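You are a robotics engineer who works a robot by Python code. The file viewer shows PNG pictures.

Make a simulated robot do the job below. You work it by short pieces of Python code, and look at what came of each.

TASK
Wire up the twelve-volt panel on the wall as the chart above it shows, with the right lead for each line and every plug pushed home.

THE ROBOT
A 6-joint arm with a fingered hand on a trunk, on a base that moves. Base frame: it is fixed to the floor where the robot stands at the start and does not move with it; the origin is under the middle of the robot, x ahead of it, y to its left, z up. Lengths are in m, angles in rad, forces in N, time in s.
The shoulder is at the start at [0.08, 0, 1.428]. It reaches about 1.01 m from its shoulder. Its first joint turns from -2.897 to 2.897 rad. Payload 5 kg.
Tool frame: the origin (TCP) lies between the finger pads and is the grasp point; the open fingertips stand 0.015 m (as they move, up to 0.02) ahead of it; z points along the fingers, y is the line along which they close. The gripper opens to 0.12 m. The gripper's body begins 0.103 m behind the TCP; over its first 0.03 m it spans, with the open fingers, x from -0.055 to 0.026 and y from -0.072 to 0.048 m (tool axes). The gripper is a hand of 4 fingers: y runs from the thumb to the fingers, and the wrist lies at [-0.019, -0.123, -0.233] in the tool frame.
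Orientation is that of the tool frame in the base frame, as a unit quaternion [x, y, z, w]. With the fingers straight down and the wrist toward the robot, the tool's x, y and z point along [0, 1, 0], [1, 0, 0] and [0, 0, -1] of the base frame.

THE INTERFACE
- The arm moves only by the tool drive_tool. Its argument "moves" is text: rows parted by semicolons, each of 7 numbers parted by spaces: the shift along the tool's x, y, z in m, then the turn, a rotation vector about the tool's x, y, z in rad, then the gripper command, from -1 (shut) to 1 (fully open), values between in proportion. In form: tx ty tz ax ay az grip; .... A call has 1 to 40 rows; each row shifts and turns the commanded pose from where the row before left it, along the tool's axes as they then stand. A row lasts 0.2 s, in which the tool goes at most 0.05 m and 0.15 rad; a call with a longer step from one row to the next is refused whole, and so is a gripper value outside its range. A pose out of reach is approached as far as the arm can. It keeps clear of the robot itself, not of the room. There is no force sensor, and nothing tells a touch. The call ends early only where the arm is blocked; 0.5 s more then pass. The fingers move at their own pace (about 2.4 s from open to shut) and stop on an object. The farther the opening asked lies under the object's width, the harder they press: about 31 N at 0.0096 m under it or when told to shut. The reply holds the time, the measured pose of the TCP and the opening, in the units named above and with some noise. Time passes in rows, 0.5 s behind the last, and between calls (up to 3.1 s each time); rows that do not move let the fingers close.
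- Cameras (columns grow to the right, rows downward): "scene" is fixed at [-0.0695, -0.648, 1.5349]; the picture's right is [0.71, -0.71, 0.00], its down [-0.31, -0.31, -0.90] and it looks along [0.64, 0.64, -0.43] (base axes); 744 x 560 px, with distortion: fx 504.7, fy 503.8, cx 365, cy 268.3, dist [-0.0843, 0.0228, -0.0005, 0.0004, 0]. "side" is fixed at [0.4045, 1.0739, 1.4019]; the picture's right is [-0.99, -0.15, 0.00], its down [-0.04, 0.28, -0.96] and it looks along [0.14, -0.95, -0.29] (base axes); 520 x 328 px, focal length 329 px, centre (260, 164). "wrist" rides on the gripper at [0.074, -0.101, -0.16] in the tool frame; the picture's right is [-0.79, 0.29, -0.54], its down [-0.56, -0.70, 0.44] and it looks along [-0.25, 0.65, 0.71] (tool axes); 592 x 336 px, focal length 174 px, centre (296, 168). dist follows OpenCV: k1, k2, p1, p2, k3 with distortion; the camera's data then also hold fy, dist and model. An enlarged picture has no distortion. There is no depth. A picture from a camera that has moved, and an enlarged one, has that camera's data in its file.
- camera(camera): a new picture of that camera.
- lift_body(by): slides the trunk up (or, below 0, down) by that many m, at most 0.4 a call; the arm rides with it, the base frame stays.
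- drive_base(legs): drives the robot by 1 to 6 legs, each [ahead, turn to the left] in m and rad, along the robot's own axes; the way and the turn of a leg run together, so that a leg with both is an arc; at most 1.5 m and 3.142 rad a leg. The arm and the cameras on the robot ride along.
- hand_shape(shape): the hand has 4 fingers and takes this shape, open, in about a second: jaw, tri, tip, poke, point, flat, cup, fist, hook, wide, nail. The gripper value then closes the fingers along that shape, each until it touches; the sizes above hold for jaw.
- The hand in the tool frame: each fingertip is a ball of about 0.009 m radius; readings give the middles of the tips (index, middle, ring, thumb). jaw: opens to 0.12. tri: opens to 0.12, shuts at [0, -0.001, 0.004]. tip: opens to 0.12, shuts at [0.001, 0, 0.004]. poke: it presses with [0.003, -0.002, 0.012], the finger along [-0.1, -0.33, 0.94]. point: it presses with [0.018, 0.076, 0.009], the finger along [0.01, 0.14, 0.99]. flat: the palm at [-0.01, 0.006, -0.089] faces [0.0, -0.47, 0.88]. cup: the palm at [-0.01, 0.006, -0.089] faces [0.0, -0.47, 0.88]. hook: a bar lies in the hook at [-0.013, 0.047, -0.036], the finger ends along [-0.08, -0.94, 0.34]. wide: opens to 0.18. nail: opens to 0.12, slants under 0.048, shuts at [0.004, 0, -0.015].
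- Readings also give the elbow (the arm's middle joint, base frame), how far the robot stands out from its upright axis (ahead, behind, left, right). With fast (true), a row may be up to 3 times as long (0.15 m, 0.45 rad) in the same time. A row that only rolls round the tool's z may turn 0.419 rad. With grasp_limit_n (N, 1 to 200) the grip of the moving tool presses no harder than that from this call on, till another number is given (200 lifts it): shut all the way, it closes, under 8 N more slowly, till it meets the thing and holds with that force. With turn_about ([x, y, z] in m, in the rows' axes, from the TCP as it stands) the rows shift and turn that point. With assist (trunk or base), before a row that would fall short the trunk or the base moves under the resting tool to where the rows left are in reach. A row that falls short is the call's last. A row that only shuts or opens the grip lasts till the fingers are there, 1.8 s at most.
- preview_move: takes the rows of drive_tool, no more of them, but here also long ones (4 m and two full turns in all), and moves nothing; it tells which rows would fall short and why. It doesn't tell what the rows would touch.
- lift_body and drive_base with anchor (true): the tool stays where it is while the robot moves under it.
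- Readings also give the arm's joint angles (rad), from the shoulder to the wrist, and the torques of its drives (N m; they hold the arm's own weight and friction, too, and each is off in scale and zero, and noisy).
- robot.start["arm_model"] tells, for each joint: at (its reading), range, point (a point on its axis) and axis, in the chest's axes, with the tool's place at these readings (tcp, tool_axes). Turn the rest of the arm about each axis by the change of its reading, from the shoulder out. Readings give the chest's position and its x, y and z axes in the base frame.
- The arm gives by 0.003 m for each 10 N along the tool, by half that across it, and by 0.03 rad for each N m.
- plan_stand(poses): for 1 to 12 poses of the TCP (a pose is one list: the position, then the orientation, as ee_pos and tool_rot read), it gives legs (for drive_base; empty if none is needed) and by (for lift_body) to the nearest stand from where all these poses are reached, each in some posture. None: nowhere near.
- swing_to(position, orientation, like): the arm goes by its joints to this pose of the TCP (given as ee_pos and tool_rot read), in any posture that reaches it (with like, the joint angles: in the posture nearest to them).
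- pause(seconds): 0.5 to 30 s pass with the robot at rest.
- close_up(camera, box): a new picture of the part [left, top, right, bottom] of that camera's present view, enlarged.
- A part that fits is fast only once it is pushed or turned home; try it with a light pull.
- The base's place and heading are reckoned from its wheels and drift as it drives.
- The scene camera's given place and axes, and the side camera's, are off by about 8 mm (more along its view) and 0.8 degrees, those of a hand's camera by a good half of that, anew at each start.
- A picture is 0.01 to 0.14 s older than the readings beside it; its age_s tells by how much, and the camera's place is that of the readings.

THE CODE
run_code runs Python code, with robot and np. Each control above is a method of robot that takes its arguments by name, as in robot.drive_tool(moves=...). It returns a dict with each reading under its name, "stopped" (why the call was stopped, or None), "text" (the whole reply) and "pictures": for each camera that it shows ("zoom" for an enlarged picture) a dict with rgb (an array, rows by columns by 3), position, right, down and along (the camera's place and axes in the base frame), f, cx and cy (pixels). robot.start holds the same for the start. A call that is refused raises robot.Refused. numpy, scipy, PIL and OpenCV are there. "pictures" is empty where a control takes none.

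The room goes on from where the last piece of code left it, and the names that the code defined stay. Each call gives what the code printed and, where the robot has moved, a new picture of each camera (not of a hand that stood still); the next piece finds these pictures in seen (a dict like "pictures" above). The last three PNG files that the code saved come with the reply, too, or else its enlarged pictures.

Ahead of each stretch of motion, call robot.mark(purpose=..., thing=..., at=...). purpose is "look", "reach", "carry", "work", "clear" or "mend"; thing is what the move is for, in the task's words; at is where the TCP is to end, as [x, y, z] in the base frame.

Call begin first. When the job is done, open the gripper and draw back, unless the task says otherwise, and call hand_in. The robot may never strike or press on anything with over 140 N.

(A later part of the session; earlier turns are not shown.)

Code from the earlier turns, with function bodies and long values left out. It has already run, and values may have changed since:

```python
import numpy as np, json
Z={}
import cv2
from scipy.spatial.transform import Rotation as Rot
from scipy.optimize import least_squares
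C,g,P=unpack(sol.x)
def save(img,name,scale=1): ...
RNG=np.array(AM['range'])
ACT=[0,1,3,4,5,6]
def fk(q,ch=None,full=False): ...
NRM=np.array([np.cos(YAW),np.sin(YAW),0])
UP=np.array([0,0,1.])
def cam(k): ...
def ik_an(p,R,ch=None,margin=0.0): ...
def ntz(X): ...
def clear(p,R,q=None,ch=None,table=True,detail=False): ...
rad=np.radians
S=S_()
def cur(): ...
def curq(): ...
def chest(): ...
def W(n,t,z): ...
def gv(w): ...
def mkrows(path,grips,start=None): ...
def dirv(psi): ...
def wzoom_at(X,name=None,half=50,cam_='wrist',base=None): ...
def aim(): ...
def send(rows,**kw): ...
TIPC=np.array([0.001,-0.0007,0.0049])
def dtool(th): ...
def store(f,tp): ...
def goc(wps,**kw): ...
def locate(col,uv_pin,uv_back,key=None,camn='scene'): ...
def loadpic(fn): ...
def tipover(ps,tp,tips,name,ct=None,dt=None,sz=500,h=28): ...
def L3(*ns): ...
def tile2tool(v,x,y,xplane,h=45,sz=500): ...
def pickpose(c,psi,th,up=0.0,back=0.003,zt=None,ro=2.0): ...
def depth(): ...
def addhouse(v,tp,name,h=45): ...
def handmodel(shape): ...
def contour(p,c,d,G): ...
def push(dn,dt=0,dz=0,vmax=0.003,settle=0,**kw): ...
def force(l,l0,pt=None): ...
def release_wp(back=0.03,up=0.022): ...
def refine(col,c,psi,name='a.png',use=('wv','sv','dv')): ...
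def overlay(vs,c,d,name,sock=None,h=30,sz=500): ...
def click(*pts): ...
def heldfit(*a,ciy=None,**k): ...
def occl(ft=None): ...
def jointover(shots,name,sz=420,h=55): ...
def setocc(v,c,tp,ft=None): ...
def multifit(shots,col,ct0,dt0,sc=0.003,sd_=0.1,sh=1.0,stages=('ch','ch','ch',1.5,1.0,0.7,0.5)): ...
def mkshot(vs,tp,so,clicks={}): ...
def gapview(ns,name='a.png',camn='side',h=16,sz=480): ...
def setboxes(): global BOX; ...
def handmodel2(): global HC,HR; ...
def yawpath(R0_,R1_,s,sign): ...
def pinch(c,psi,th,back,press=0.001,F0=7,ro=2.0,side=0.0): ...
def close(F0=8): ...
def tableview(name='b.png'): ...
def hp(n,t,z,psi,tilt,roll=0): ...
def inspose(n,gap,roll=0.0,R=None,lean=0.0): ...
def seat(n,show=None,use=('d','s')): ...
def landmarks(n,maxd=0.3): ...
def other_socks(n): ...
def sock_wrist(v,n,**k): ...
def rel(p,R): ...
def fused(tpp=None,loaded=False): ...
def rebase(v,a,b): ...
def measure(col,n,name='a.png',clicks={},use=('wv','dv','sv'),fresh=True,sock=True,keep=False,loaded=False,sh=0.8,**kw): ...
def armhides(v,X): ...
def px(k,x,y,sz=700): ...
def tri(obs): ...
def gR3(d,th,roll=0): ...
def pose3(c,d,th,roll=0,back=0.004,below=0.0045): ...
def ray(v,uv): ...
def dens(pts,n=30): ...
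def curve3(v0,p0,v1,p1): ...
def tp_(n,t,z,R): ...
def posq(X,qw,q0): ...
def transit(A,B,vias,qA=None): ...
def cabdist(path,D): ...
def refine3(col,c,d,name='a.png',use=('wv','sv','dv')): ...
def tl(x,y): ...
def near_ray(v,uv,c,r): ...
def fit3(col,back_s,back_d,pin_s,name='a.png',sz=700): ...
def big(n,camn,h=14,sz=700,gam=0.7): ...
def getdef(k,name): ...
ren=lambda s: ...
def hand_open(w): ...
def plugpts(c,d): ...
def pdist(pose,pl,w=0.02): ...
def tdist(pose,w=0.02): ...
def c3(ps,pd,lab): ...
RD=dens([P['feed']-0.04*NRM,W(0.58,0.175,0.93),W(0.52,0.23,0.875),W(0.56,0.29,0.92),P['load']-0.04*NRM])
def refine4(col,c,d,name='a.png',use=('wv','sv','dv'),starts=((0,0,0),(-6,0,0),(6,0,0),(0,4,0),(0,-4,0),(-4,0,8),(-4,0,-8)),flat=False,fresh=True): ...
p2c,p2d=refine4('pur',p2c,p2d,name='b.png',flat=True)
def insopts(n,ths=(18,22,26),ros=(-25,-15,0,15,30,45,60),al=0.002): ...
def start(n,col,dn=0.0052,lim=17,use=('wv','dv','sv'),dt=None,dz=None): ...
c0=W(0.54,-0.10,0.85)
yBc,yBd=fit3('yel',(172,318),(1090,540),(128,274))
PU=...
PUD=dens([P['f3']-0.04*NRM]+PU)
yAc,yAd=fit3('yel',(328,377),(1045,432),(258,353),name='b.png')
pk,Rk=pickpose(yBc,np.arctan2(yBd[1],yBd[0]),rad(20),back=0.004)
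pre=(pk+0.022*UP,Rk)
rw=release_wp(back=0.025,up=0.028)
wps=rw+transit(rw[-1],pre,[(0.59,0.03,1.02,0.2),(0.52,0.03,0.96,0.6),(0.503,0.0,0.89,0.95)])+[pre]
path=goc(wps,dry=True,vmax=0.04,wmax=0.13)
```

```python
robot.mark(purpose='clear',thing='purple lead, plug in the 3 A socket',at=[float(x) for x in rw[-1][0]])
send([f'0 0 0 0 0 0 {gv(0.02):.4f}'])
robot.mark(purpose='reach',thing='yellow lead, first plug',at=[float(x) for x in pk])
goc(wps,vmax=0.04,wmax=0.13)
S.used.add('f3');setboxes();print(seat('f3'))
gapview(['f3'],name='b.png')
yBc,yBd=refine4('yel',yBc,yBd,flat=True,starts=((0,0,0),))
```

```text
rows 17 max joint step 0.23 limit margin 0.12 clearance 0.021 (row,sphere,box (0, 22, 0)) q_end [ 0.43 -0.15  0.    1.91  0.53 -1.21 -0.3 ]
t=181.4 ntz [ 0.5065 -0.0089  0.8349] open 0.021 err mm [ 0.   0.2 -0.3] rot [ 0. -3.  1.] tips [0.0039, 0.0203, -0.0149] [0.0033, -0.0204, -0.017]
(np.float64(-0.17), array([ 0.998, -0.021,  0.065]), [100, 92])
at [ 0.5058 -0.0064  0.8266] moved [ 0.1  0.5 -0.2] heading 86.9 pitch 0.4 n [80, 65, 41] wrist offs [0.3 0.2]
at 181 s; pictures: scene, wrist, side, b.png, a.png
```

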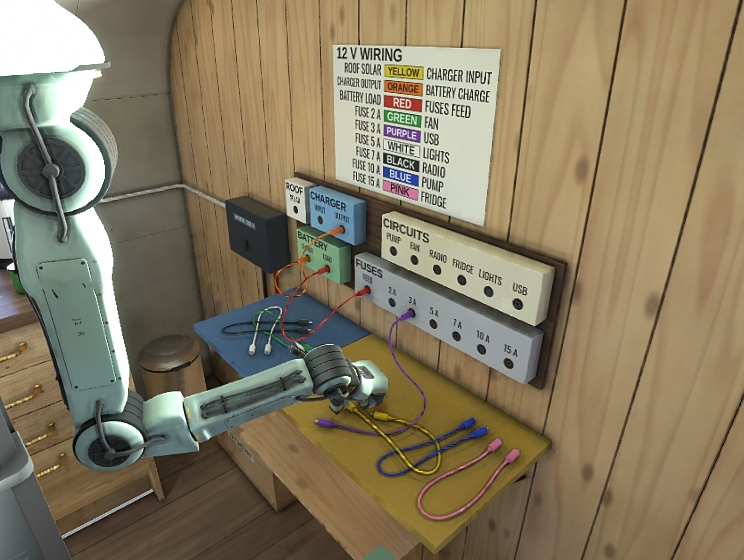

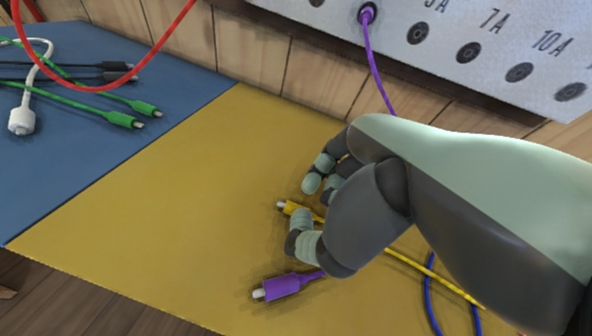

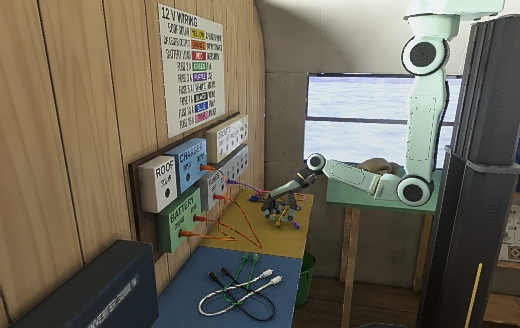

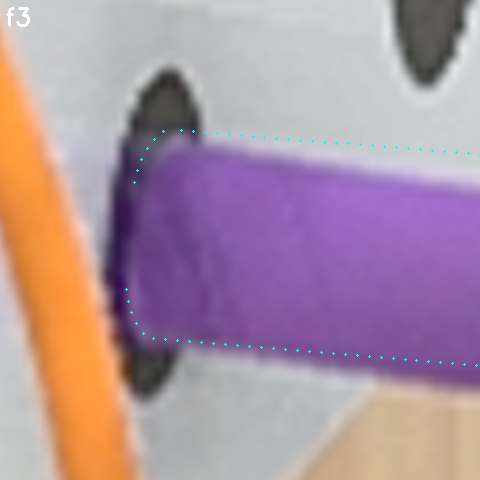

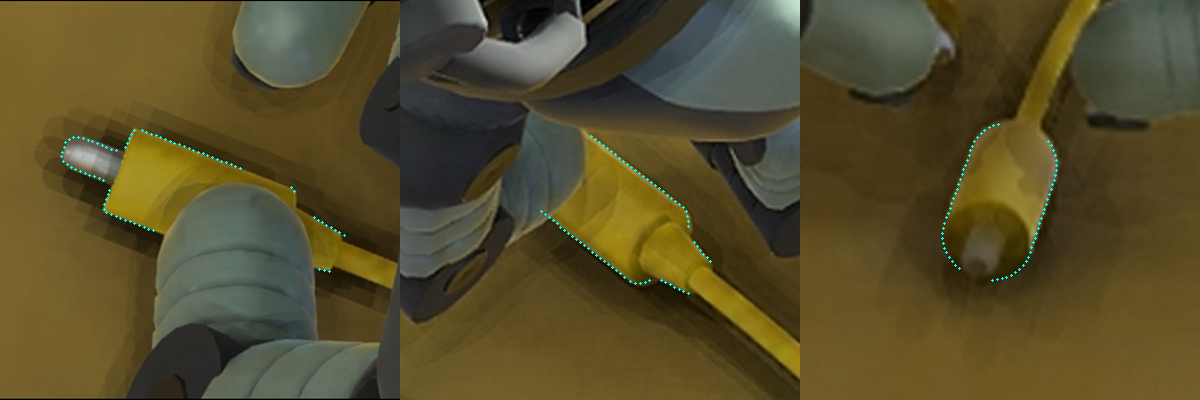

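```python
psi=np.arctan2(yBd[1],yBd[0])
S.bias=(np.zeros(3),np.eye(3))
pinch(yBc,psi,rad(20),0.004,press=0.0003,F0=9,ro=-1.0)
f=measure('yel',None)
def plugpose(n,t,z,head,pitch=0,roll=0):
    d=np.cos(rad(pitch))*dirv(rad(head))+np.sin(rad(pitch))*UP
    R=gR3(d,S.th,rad(roll));return W(n,t,z)-R@S.ct,R
p,R=S.cmd
wps=[(p+0.02*UP,R),plugpose(0.50,-0.04,0.92,86,12,3),plugpose(0.49,-0.11,1.04,80,32,12),plugpose(0.51,-0.16,1.18,62,42,30),plugpose(0.51,-0.13,1.28,45,42,45)]
path=goc(wps,dry=True,vmax=0.03,wmax=0.12);print(min(cabdist(path,PUD)))
```

```text
rows 3 max joint step 0.04 limit margin 0.68 clearance 0.004 (row,sphere,box (2, 27, 6)) q_end [ 0.42 -0.13  0.    1.84  0.52 -1.22 -0.3 ]
t=182.3 ntz [ 0.5052 -0.008   0.8154] open 0.021 err mm [-0.6  0.6  2.5] rot [ 0. -8.  1.] tips [0.0039, 0.0203, -0.0149] [0.0033, -0.0204, -0.017]
force [-1.1  0.3 -4.4]
t=183.5 ntz [ 0.5056 -0.0083  0.815 ] open 0.0097 tips [0.0047, 0.0114, -0.0149] [0.0024, -0.0163, -0.0177]
force [-2.5  0.6 -3.2] tips over plug axis mm [np.float64(4.0), np.float64(6.1)]
others []
dir [-0.057  0.995 -0.086] hand err [ 0.4 -0.5  0.6] n [98, 54, 18] sd tip [0.15 0.27 0.27] tip-sock mm None
plug centre from tips mm: along 2.7 side 0.0 below 5.3 tips apart 27.9 tilt 24.8
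no IK at 10 of 19 [ 0.4959 -0.1256  1.0785] [ 0.86  0.26  0.    1.88  1.09 -1.98  0.2 ]
no IK at 11 of 19 [ 0.5011 -0.1368  1.1052] [ 0.86  0.26  0.    1.88  1.09 -1.98  0.2 ]
no IK at 12 of 19 [ 0.5062 -0.146   1.1327] [ 0.86  0.26  0.    1.88  1.09 -1.98  0.2 ]
no IK at 13 of 19 [ 0.5095 -0.1515  1.1613] [ 0.86  0.26  0.    1.88  1.09 -1.98  0.2 ]
no IK at 14 of 19 [ 0.5098 -0.151   1.1907] [ 0.86  0.26  0.    1.88  1.09 -1.98  0.2 ]
no IK at 15 of 19 [ 0.5098 -0.1453  1.2195] [ 0.86  0.26  0.    1.88  1.09 -1.98  0.2 ]
no IK at 16 of 19 [ 0.5098 -0.1351  1.2471] [ 0.86  0.26  0.    1.88  1.09 -1.98  0.2 ]
no IK at 17 of 19 [ 0.5097 -0.1262  1.2645] [ 0.86  0.26  0.    1.88  1.09 -1.98  0.2 ]
no IK at 18 of 19 [ 0.5096 -0.1212  1.273 ] [ 0.86  0.26  0.    1.88  1.09 -1.98  0.2 ]
rows 19 max joint step 0.11 limit margin 0.02 clearance 0.014 (row,sphere,box (0, 27, 6)) q_end [ 0.86  0.26  0.    1.88  1.09 -1.98  0.2 ]
NOT OK
0.031
at 185 s; pictures: scene, wrist, side, a.png
```

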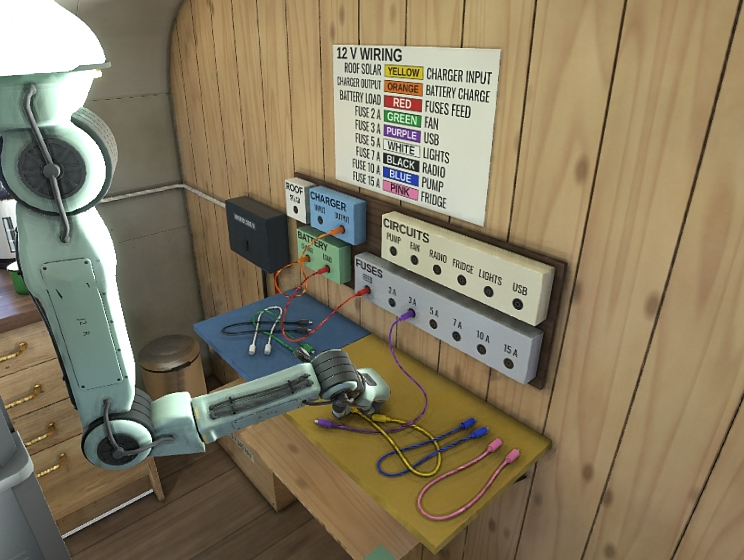

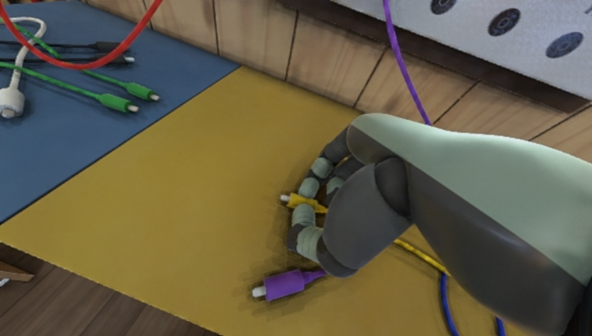

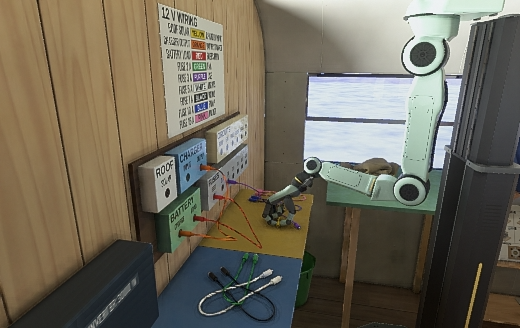

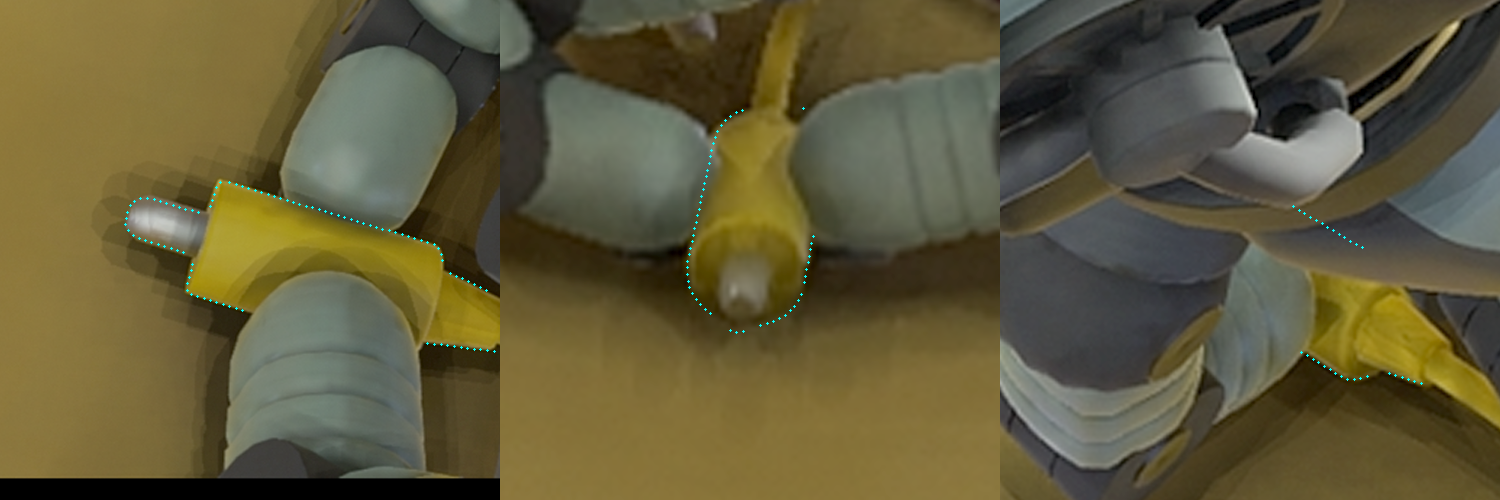

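```python
S.th=rad(21);S.dt=dtool(S.th)
def fitpose(n,t,z,head,pitch,roll,q0,ch=None,w=(1,1,0.6),lim=0.15,wq=0.25):
    ch=chest() if ch is None else ch;X=W(n,t,z);Rd=plugpose(n,t,z,head,pitch,roll)[1];dd=Rd@S.dt
    def f(x):
        q=q0.copy();q[ACT]=x;p,R=fk(q,ch)[:2];d=R@S.dt;rv=Rot.from_matrix(R@Rd.T).as_rotvec()
        return np.r_[(p+R@S.ct-X)*300,(d-dd)*w[0],(rv@dd)*w[2],(x[3:]-q0[ACT][3:])*wq*0.3]
    s=least_squares(f,np.clip(q0[ACT],RNG[ACT,0]+lim+1e-6,RNG[ACT,1]-lim-1e-6),bounds=(RNG[ACT,0]+lim,RNG[ACT,1]-lim));q=q0.copy();q[ACT]=s.x
    p,R=fk(q,ch)[:2];return q,(p,R)
def desc(ps):
    p,R=ps;d=R@S.dt;h=np.arctan2(d[1],d[0]);R0=gR3(d,S.th,0);ro=Rot.from_matrix(R@R0.T).as_rotvec()@d
    return f"{ntz(p+R@S.ct).round(3)} head {np.degrees(h):.0f} pitch {np.degrees(np.arcsin(d[2])):.0f} roll {np.degrees(ro):.0f}"
def plan(vias,q=None,ch=None,**kw):
    q=curq() if q is None else q;out=[]
    for v in vias:
        q,ps=fitpose(*v,q,ch,**kw);out.append(ps);print(desc(ps),q[ACT].round(2))
    return out
for dz in (0,0.1):
    print(dz);plan([(0.50,-0.04,0.92,86,12,0),(0.50,-0.11,1.04,80,32,0),(0.52,-0.16,1.18,60,42,10),(0.51,-0.12,1.28,40,42,25),(0.45,0.1,1.29,20,35,45),(0.44,0.36,1.27,5,25,50),(0.54,0.445,1.17,-4,10,45),(0.655,0.445,1.114,-4,0,45)],ch=chest()+dz*UP)
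```

```text
0
[ 0.5  -0.04  0.92] head 86 pitch 12 roll -0 [ 0.62 -0.05  1.96  0.76 -1.52 -0.24]
[ 0.5  -0.11  1.04] head 80 pitch 32 roll -0 [ 0.87  0.12  1.95  1.1  -1.75  0.04]
[ 0.52 -0.16  1.18] head 60 pitch 42 roll 10 [ 0.95  0.31  2.08  1.18 -1.82  0.61]
[ 0.51 -0.12  1.28] head 41 pitch 46 roll 19 [ 0.91  0.37  2.4   1.12 -1.86  1.16]
[0.45 0.1  1.29] head 21 pitch 46 roll 84 [ 0.53  0.22  2.42  1.52 -1.86  1.8 ]
[0.44 0.36 1.27] head 22 pitch 22 roll 86 [-0.3   0.33  2.42  0.89 -1.86  2.36]
[0.54  0.445 1.17 ] head -4 pitch 16 roll 60 [-0.76  0.47  2.05 -0.17 -1.86  2.53]
[0.655 0.445 1.114] head -4 pitch 3 roll 50 [-0.6   0.73  1.51 -0.06 -1.86  2.46]
0.1
[ 0.5  -0.04  0.92] head 86 pitch 12 roll 0 [ 0.62 -0.07  1.68  0.78 -1.31 -0.44]
[ 0.5  -0.11  1.04] head 80 pitch 32 roll -0 [ 0.87  0.06  1.71  1.07 -1.62 -0.22]
[ 0.52 -0.16  1.18] head 60 pitch 42 roll 10 [ 0.95  0.18  1.93  1.13 -1.7   0.34]
[ 0.51 -0.12  1.28] head 40 pitch 42 roll 25 [ 0.89  0.22  2.27  1.06 -1.83  0.93]
[0.45 0.1  1.29] head 22 pitch 42 roll 72 [ 0.51  0.02  2.42  1.26 -1.86  1.52]
[0.44 0.36 1.27] head 18 pitch 17 roll 73 [-0.44  0.18  2.42  0.51 -1.86  2.26]
[0.54  0.445 1.17 ] head -4 pitch 10 roll 47 [-0.8   0.45  1.83 -0.28 -1.86  2.54]
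[0.655 0.445 1.114] head -4 pitch 0 roll 45 [-0.62  0.68  1.32 -0.11 -1.71  2.47]
at 185 s; pictures: none, as the robot has not moved
```

```python
p,R=S.cmd
wps=[(p+0.02*UP,R)]+plan([(0.50,-0.04,0.92,86,12,0),(0.50,-0.11,1.04,80,32,0),(0.525,-0.16,1.18,60,42,10),(0.53,-0.13,1.27,45,44,18)])
robot.mark(purpose='carry',thing='yellow lead, lift it out from under the blue and purple leads',at=[float(x) for x in wps[-1][0]])
goc(wps,vmax=0.025,wmax=0.12,grasp_limit_n=14)
t=tableview()
```

```text
[ 0.5  -0.04  0.92] head 86 pitch 12 roll -0 [ 0.62 -0.05  1.96  0.76 -1.52 -0.24]
[ 0.5  -0.11  1.04] head 80 pitch 32 roll -0 [ 0.87  0.12  1.95  1.1  -1.75  0.04]
[ 0.525 -0.16   1.18 ] head 60 pitch 42 roll 10 [ 0.94  0.32  2.07  1.17 -1.81  0.61]
[ 0.53 -0.13  1.27] head 45 pitch 44 roll 17 [ 0.88  0.41  2.3   1.11 -1.86  1.07]
rows 22 max joint step 0.12 limit margin 0.15 clearance 0.013 (row,sphere,box (0, 27, 6)) q_end [ 0.88  0.41  0.    2.3   1.11 -1.86  1.07]
t=189.5 ntz [ 0.5338 -0.124   1.2608] open 0.0051 err mm [-0.7 -0.7 -1.3] rot [ 4.  2. -0.] tips [0.0049, 0.0113, -0.0133] [0.0021, -0.0147, -0.0158]
at 190 s; pictures: scene, wrist, side, b.png
```

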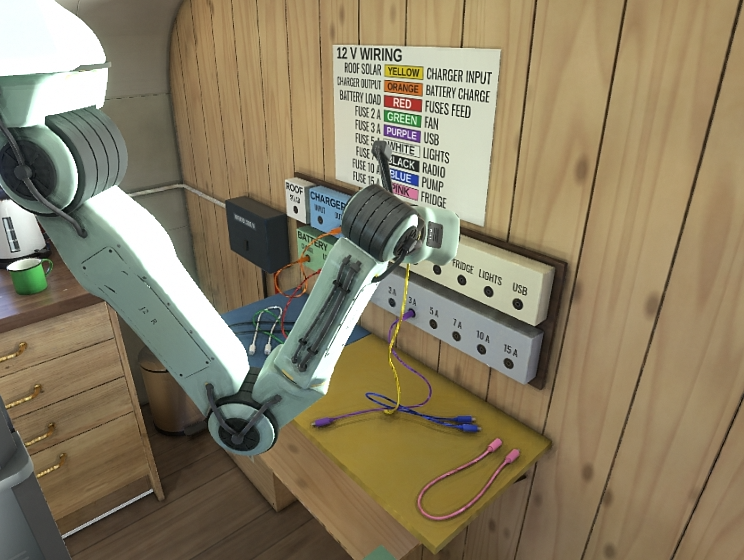

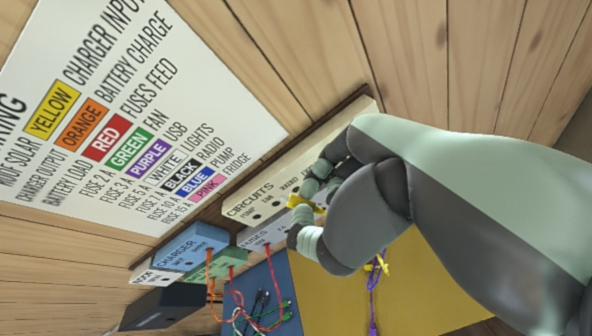

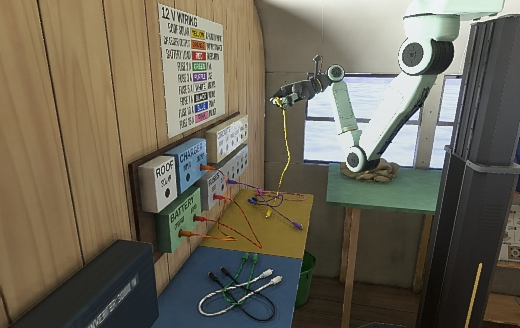

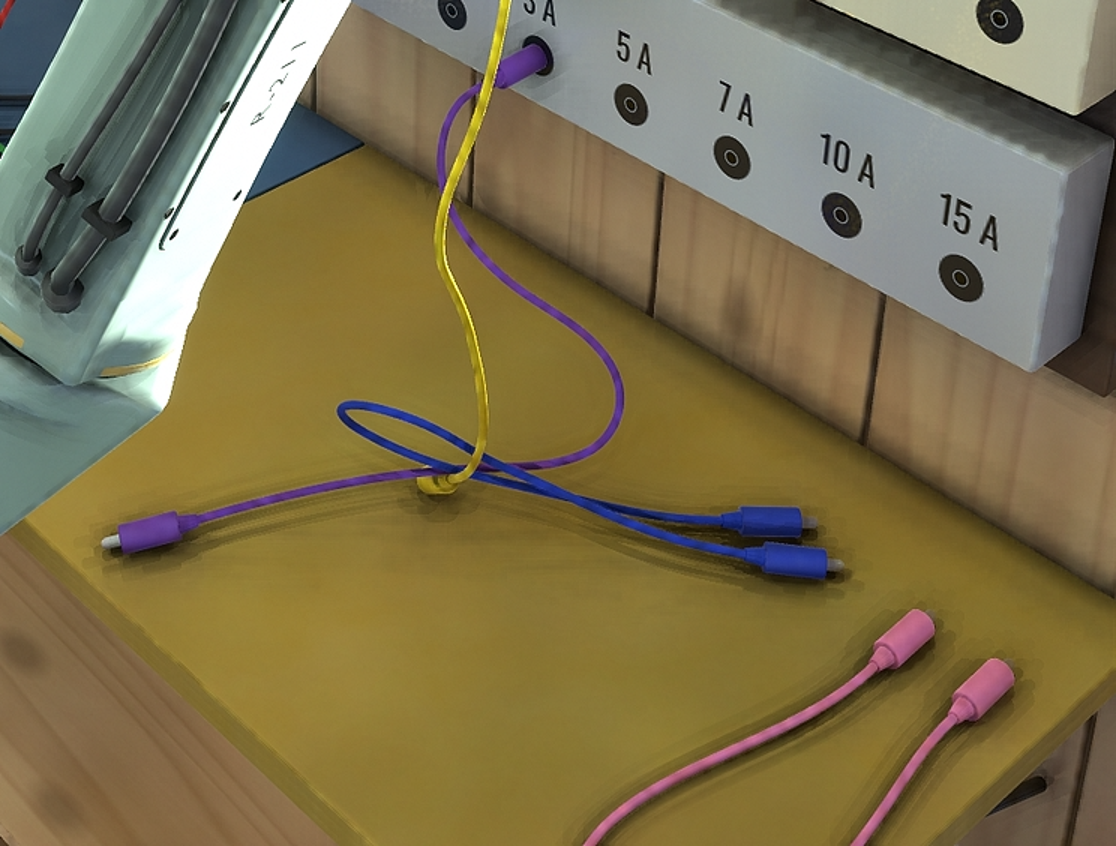

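```python
c0=W(0.53,-0.11,0.85)
wzoom_at(c0,'dv',half=43,cam_='side');wzoom_at(c0,'sv',half=62,cam_='scene')
save(np.hstack([cv2.resize(Z['sv']['rgb'],(700,700)),cv2.resize(Z['dv']['rgb'],(700,700))]),'b.png')
f=measure('yel',None,use=('wv','dv'))
```

```text
others []
dir [0.484 0.54  0.689] hand err [-0.1 -0.1  0.5] n [89, 72] sd tip [0.22 0.81 0.16] tip-sock mm None
plug centre from tips mm: along 2.4 side -1.5 below 5.4 tips apart 26.3 tilt 21.7
at 190 s; pictures: b.png, a.png
```

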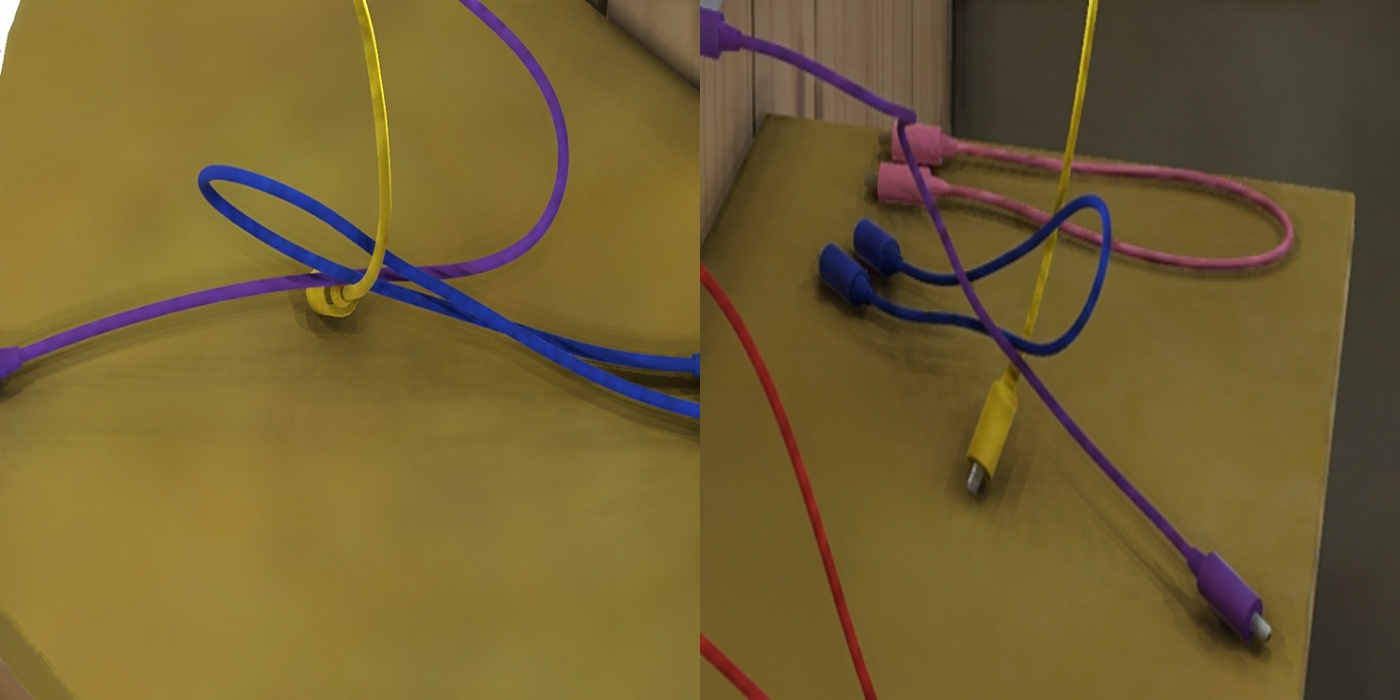

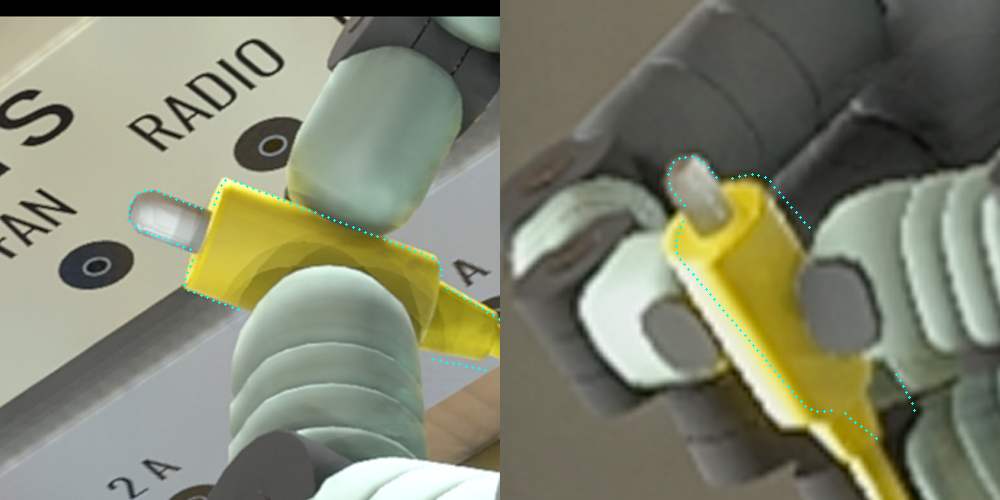

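```python
S.th=rad(18);S.dt=dtool(S.th)
wps=plan([(0.51,-0.185,1.29,42,48,15)])
goc(wps,vmax=0.02,wmax=0.1,ramp=2,settle=0)
def lift(by,anchor=False):
    c0=chest().copy();S.r=robot.lift_body(by=by,anchor=anchor) if anchor else robot.lift_body(by=by)
    S.log.append({k:v for k,v in S.r.items() if k not in('pictures','text')})
    if not anchor: S.cmd=(S.cmd[0]+by*UP,S.cmd[1])
    print('chest',chest(),'stopped',S.r['stopped'],'cur-cmd',(ntz(cur()[0]-S.cmd[0])*1000).round(1))
lift(0.09)
t=tableview()
```

```text
[ 0.51  -0.185  1.29 ] head 42 pitch 48 roll 15 [ 1.02  0.45  2.28  1.17 -1.86  1.05]
rows 5 max joint step 0.03 limit margin 0.15 clearance 0.146 (row,sphere,box (0, 25, 1)) q_end [ 1.02  0.45  0.    2.28  1.17 -1.86  1.05]
t=191.8 ntz [ 0.5141 -0.1818  1.2811] open 0.0058 err mm [-1.1 -1.1 -1.6] rot [0. 2. 3.] tips [0.0049, 0.0113, -0.0133] [0.0035, -0.0148, -0.0177]
chest [-0.0001 -0.0008  1.4366] stopped the arm was blocked (the scanner: something stands in the trunk's way); the commanded pose is now the measured one cur-cmd [  0.   -0.2 -82.6]
at 193 s; pictures: scene, wrist, side, b.png
```

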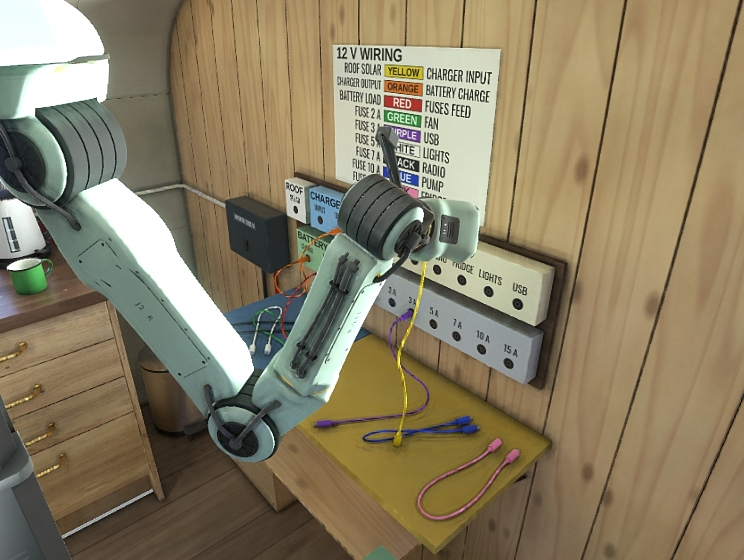

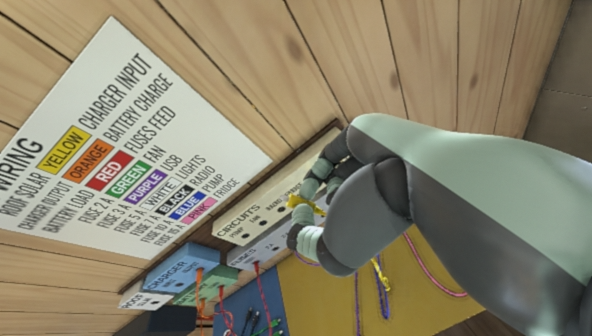

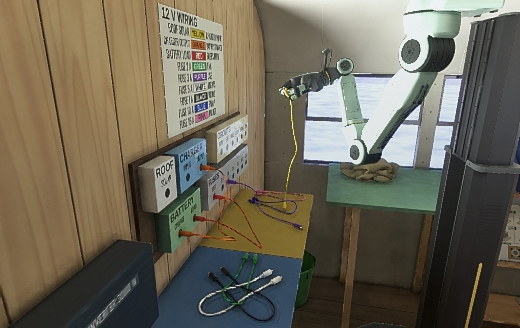

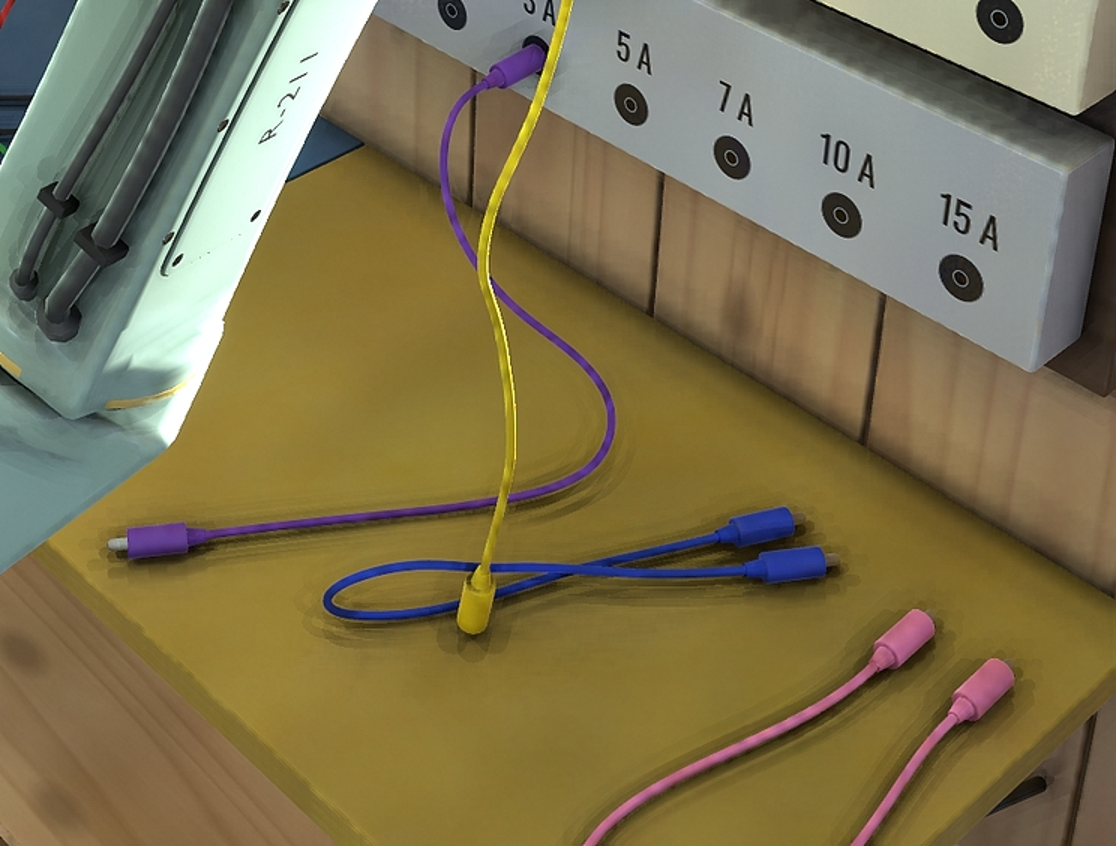

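```python
print(S.r['text'][:600])
S.cmd=cur()
insopts('cin',ths=(12,20,28,35,42),ros=(-30,-15,0,15,30,40,50,60,105))
insopts('solar',ths=(8,12,20,28,35),ros=(-15,0,15,30,45,60,75))
def insrev(n,ros=(-30,-15,0,15,30),th=-52):
    sv=(S.th,S.dt,S.ct);S.th=rad(th);S.dt=dtool(S.th);S.ct=TIPC+np.array([0,0,0.006])+0.001*S.dt;s=''
    for ro in ros:
        T=inspose(n,-0.0097,roll=rad(ro));sol=[q for q in ik_an(*T,chest(),0.05) if q[5]<0]
        s+=f' | {ro}: '+('-' if not sol else '%.0f(%d,%d)'%(lambda c:(c[0]*1000,*c[1]))(clear(*T,sol[0],chest(),detail=True)))
    print(n,'rev',s);S.th,S.dt,S.ct=sv
insrev('cin');insrev('solar');print(sorted(S.used))
f=measure('yel',None,use=('wv','dv'))
```

```text
time: 193.1
ee_pos: [0.5021, -0.2147, 1.2901]
tool_rot: [0.764, 0.33, 0.459, -0.311]
opening: 0.0059
shape: nail
fingertips: [[0.0049, 0.0113, -0.0133], [-0.0109, -0.0028, -0.0687], [-0.0332, -0.0051, -0.0788], [0.0035, -0.0148, -0.0177]]
joint angles: [1.019, 0.452, 0.0, 2.278, 1.169, -1.859, 1.051]
joint torques: [0.51, 18.46, 0.77, 5.35, 0.8, 1.93, 0.05]
elbow: [0.1919, -0.1807, 1.086]
trunk travel left (down, up): [-0.716, 0.124]
robot x, y, heading: [0.0015, 0.0034, -0.003]
stands out: [0.539, 0.296, 0.338, 0.384]
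chest position: [-0.0001, -0.0008, 1.4366]
chest axes: [[1.0, 0.0, -0.0001]
cin 12  | -30: - | -15: - | 0: - | 15: - | 30: - | 40: - | 50: - | 60: -9(23,10) | 105: -2(3,4)
cin 20  | -30: - | -15: - | 0: - | 15: - | 30: - | 40: - | 50: - | 60: -7(23,11) | 105: 3(17,11)
cin 28  | -30: - | -15: - | 0: - | 15: - | 30: - | 40: - | 50: 8(24,10) | 60: -4(8,11) | 105: 9(27,3)
cin 35  | -30: 9(27,3) | -15: 9(27,3) | 0: 9(27,3) | 15: 9(27,3) | 30: 9(27,3) | 40: 9(27,3) | 50: 9(27,3) | 60: 3(8,11) | 105: 9(27,3)
cin 42  | -30: 10(27,3) | -15: 10(27,3) | 0: 10(27,3) | 15: 10(27,3) | 30: 10(27,3) | 40: 10(27,3) | 50: 10(27,3) | 60: 10(27,3) | 105: 10(27,3)
solar 8  | -15: - | 0: - | 15: -1(3,5) | 30: - | 45: -1(3,5) | 60: -1(3,5) | 75: -1(3,5)
solar 12  | -15: - | 0: - | 15: 7(27,3) | 30: - | 45: 7(27,3) | 60: 7(27,3) | 75: 7(27,3)
solar 20  | -15: - | 0: - | 15: 8(27,3) | 30: 8(27,3) | 45: 8(27,3) | 60: 8(27,3) | 75: 8(27,3)
solar 28  | -15: - | 0: 9(27,3) | 15: 9(27,3) | 30: 9(27,3) | 45: 9(27,3) | 60: 9(27,3) | 75: 9(27,3)
solar 35  | -15: - | 0: 9(27,3) | 15: 9(27,3) | 30: 9(27,3) | 45: 9(27,3) | 60: 9(27,3) | 75: 9(27,3)
cin rev  | -30: 6(30,3) | -15: 6(30,3) | 0: 6(30,3) | 15: 6(30,3) | 30: 6(30,3)
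solar rev  | -30: 7(30,3) | -15: 6(30,3) | 0: 6(30,3) | 15: 6(30,3) | 30: 6(30,3)
['charge', 'cout', 'f3', 'feed', 'load']
others []
dir [0.481 0.489 0.727] hand err [-0.6 -0.2  0.4] n [83, 70] sd tip [0.19 0.81 0.14] tip-sock mm None
plug centre from tips mm: along 2.0 side -1.9 below 6.2 tips apart 26.5 tilt 19.2
at 195 s; pictures: a.png
```

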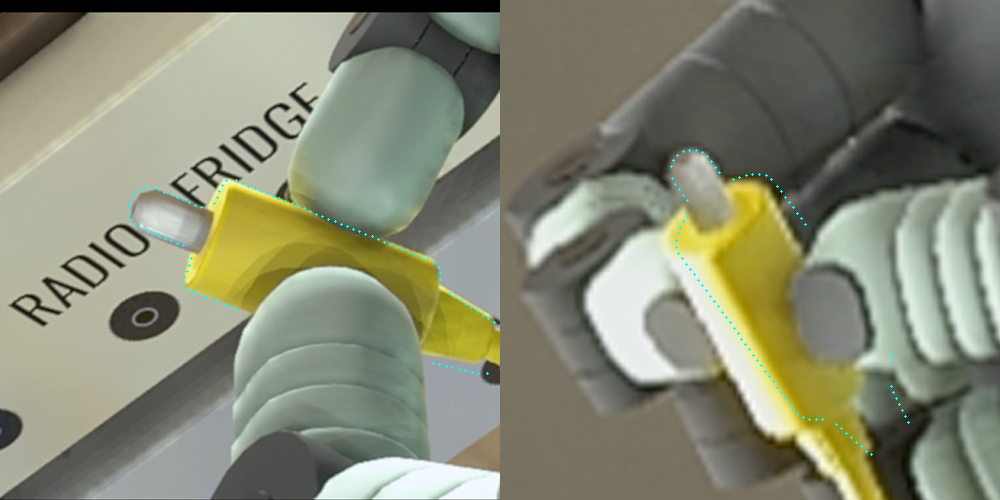

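```python
S.th=rad(13);S.dt=dtool(S.th);S.ct=TIPC+np.array([0,0,0.0085])+0.001*S.dt
print(desc(S.cmd))
tgt=inspose('solar',0.03,roll=rad(58))
wps=plan([(0.50,-0.13,1.325,40,52,25),(0.48,0.03,1.32,30,48,60),(0.475,0.2,1.315,20,35,80),(0.485,0.36,1.30,10,22,75),(0.54,0.43,1.22,0,14,65),(0.60,0.445,1.145,-4,5,60)])+[tgt]
path=goc(wps,dry=True,vmax=0.03,wmax=0.12)
print(robot.preview_move(moves='; '.join(mkrows(path,-1,S.cmd)[:40]))['text'][:500])
```

```text
[ 0.514 -0.185  1.297] head 40 pitch 53 roll 17
[ 0.5   -0.13   1.325] head 42 pitch 57 roll 19 [ 0.97  0.44  2.39  1.25 -1.86  1.2 ]
[0.48 0.03 1.32] head 23 pitch 58 roll 65 [ 0.69  0.33  2.42  1.44 -1.86  1.55]
[0.475 0.2   1.315] head 15 pitch 39 roll 90 [ 0.22  0.34  2.4   1.33 -1.86  2.  ]
[0.485 0.36  1.3  ] head 8 pitch 25 roll 88 [-0.3   0.41  2.38  0.78 -1.86  2.36]
[0.54 0.43 1.22] head -1 pitch 17 roll 74 [-0.55  0.48  2.14  0.3  -1.86  2.44]
[0.6   0.445 1.145] head -4 pitch 6 roll 65 [-0.55  0.58  1.8   0.21 -1.86  2.47]
rows 30 max joint step 0.15 limit margin 0.11 clearance 0.048 (row,sphere,box (29, 27, 3)) q_end [-0.52  0.7   0.    1.54  0.19 -1.88  2.42]
every row is in reach
fingertips at the last pose, as now bent (base frame): [[0.667, 0.39, 1.11], [0.636, 0.357, 1.149], [0.613, 0.357, 1.152], [0.665, 0.402, 1.134]]
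at 195 s; pictures: scene, wrist, side
```

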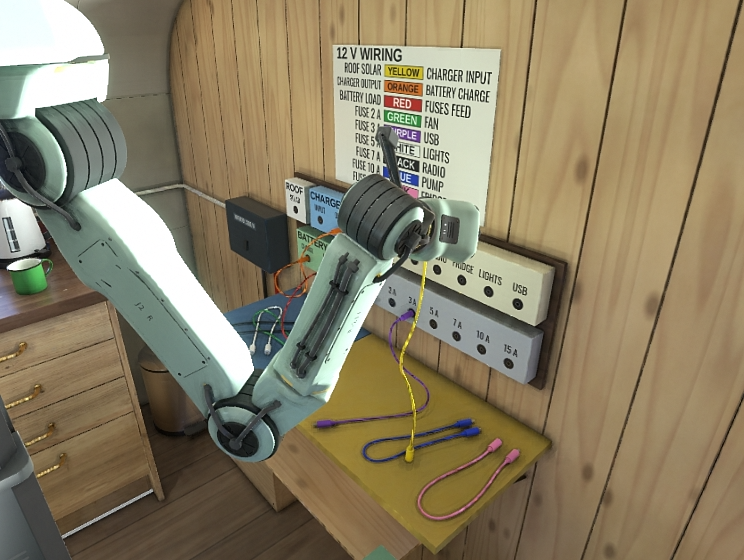

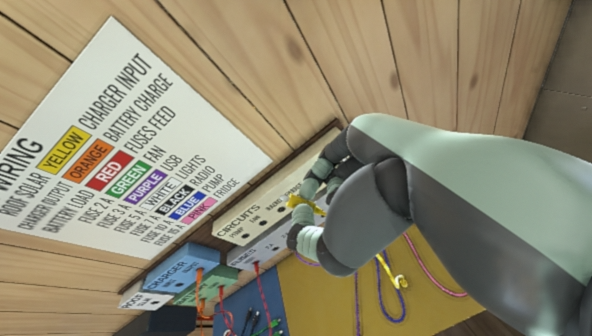

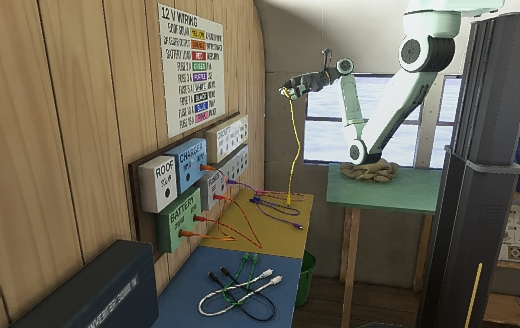

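```python
robot.mark(purpose='carry',thing='yellow lead, first plug to the roof solar socket',at=[float(x) for x in tgt[0]])
goc(wps[:4],vmax=0.03,wmax=0.12,ramp=4)
c0=W(0.50,0.36,0.86)
wzoom_at(c0,'dv',half=70,cam_='side');wzoom_at(c0,'sv',half=62,cam_='scene')
save(np.hstack([cv2.resize(Z['sv']['rgb'],(700,700)),cv2.resize(Z['dv']['rgb'],(700,700))]),'b.png')
```

```text
rows 22 max joint step 0.10 limit margin 0.11 clearance 0.182 (row,sphere,box (0, 25, 1)) q_end [-0.3   0.41  0.    2.38  0.78 -1.86  2.36]
t=200.1 ntz [0.4812 0.3696 1.3006] open 0.0058 err mm [0.2 2.6 2.4] rot [ 6. -4. -3.] tips [0.0045, 0.0101, -0.0158] [0.0029, -0.0152, -0.0162]
at 201 s; pictures: scene, wrist, side, b.png
```

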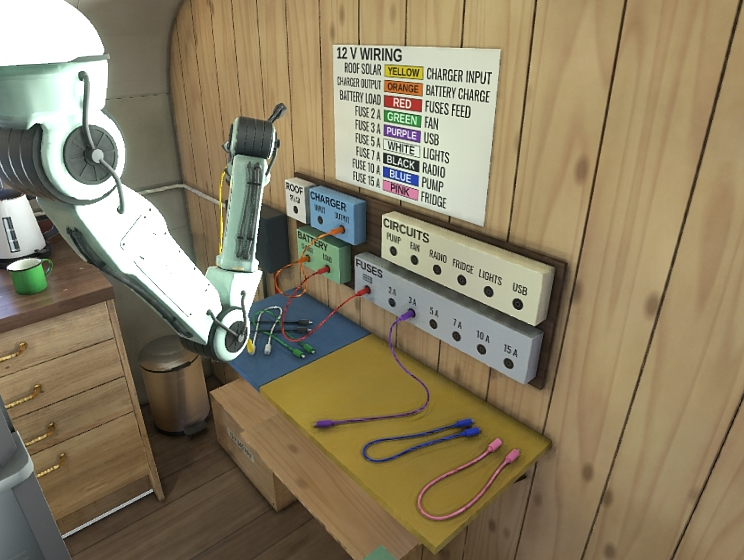

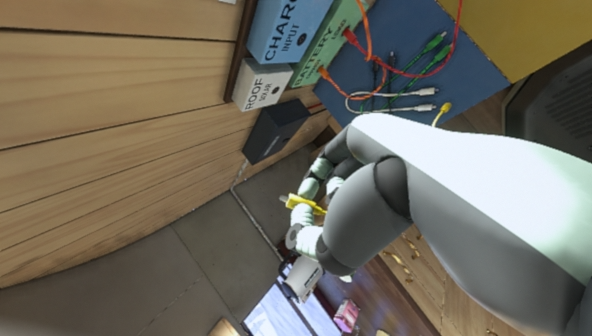

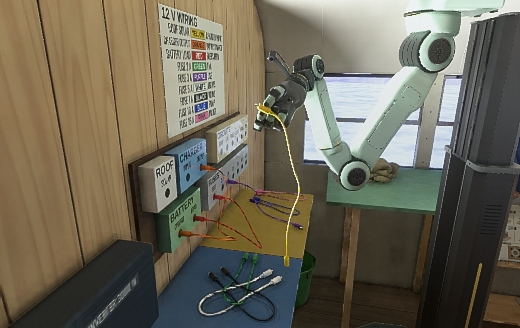

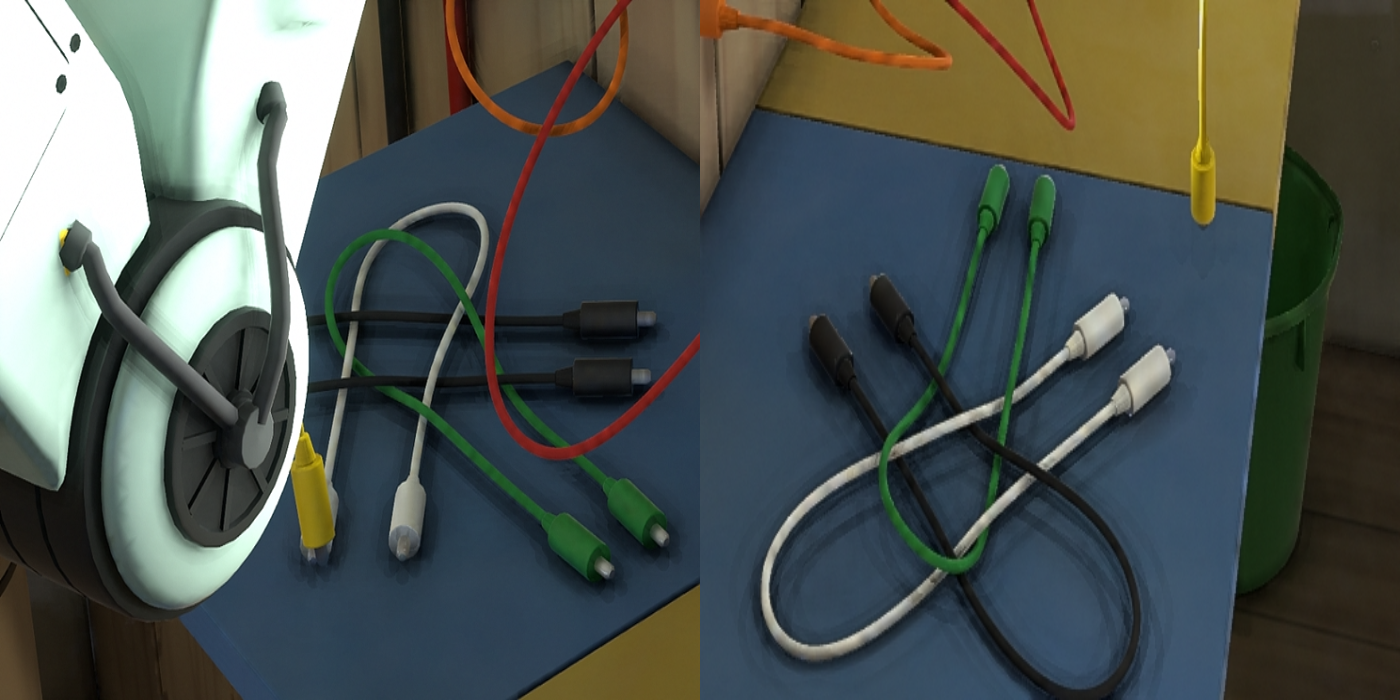

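```python
tgt=inspose('solar',0.03,roll=rad(58))
wps=plan([(0.50,0.44,1.315,5,22,82),(0.515,0.485,1.295,0,20,78),(0.56,0.475,1.21,-2,13,70),(0.605,0.452,1.14,-4,5,62)])+[tgt]
goc(wps,vmax=0.02,wmax=0.12,ramp=4)
f=measure('yel','solar')
```

```text
[0.5   0.44  1.315] head 5 pitch 23 roll 85 [-0.51  0.54  2.26  0.53 -1.86  2.45]
[0.515 0.485 1.295] head -0 pitch 20 roll 80 [-0.65  0.59  2.14  0.28 -1.86  2.5 ]
[0.56  0.475 1.21 ] head -2 pitch 13 roll 71 [-0.62  0.58  1.96  0.21 -1.86  2.48]
[0.605 0.452 1.14 ] head -4 pitch 6 roll 64 [-0.56  0.61  1.75  0.2  -1.86  2.46]
rows 22 max joint step 0.09 limit margin 0.12 clearance 0.048 (row,sphere,box (21, 27, 3)) q_end [-0.52  0.7   0.    1.54  0.19 -1.88  2.42]
t=209.1 ntz [0.6375 0.4525 1.1115] open 0.0052 err mm [1.2 0.9 1.3] rot [-0.  1. -2.] tips [0.0057, 0.011, -0.0143] [0.003, -0.0153, -0.0167]
landmark load [ 0.1 -0. ] [88]
socket in wrist view (array([0.6, 7.4]), 0.69) others ['load_p']
dir [0.993 0.121 0.003] hand err [ 0.7 -1.2  0.1] n [75, 101] sd tip [0.12 0.17 0.13] tip-sock mm [-30.2   3.1   3.9]
plug centre from tips mm: along 1.6 side -1.1 below 8.3 tips apart 26.5 tilt 18.8
at 209 s; pictures: scene, wrist, side, a.png
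```

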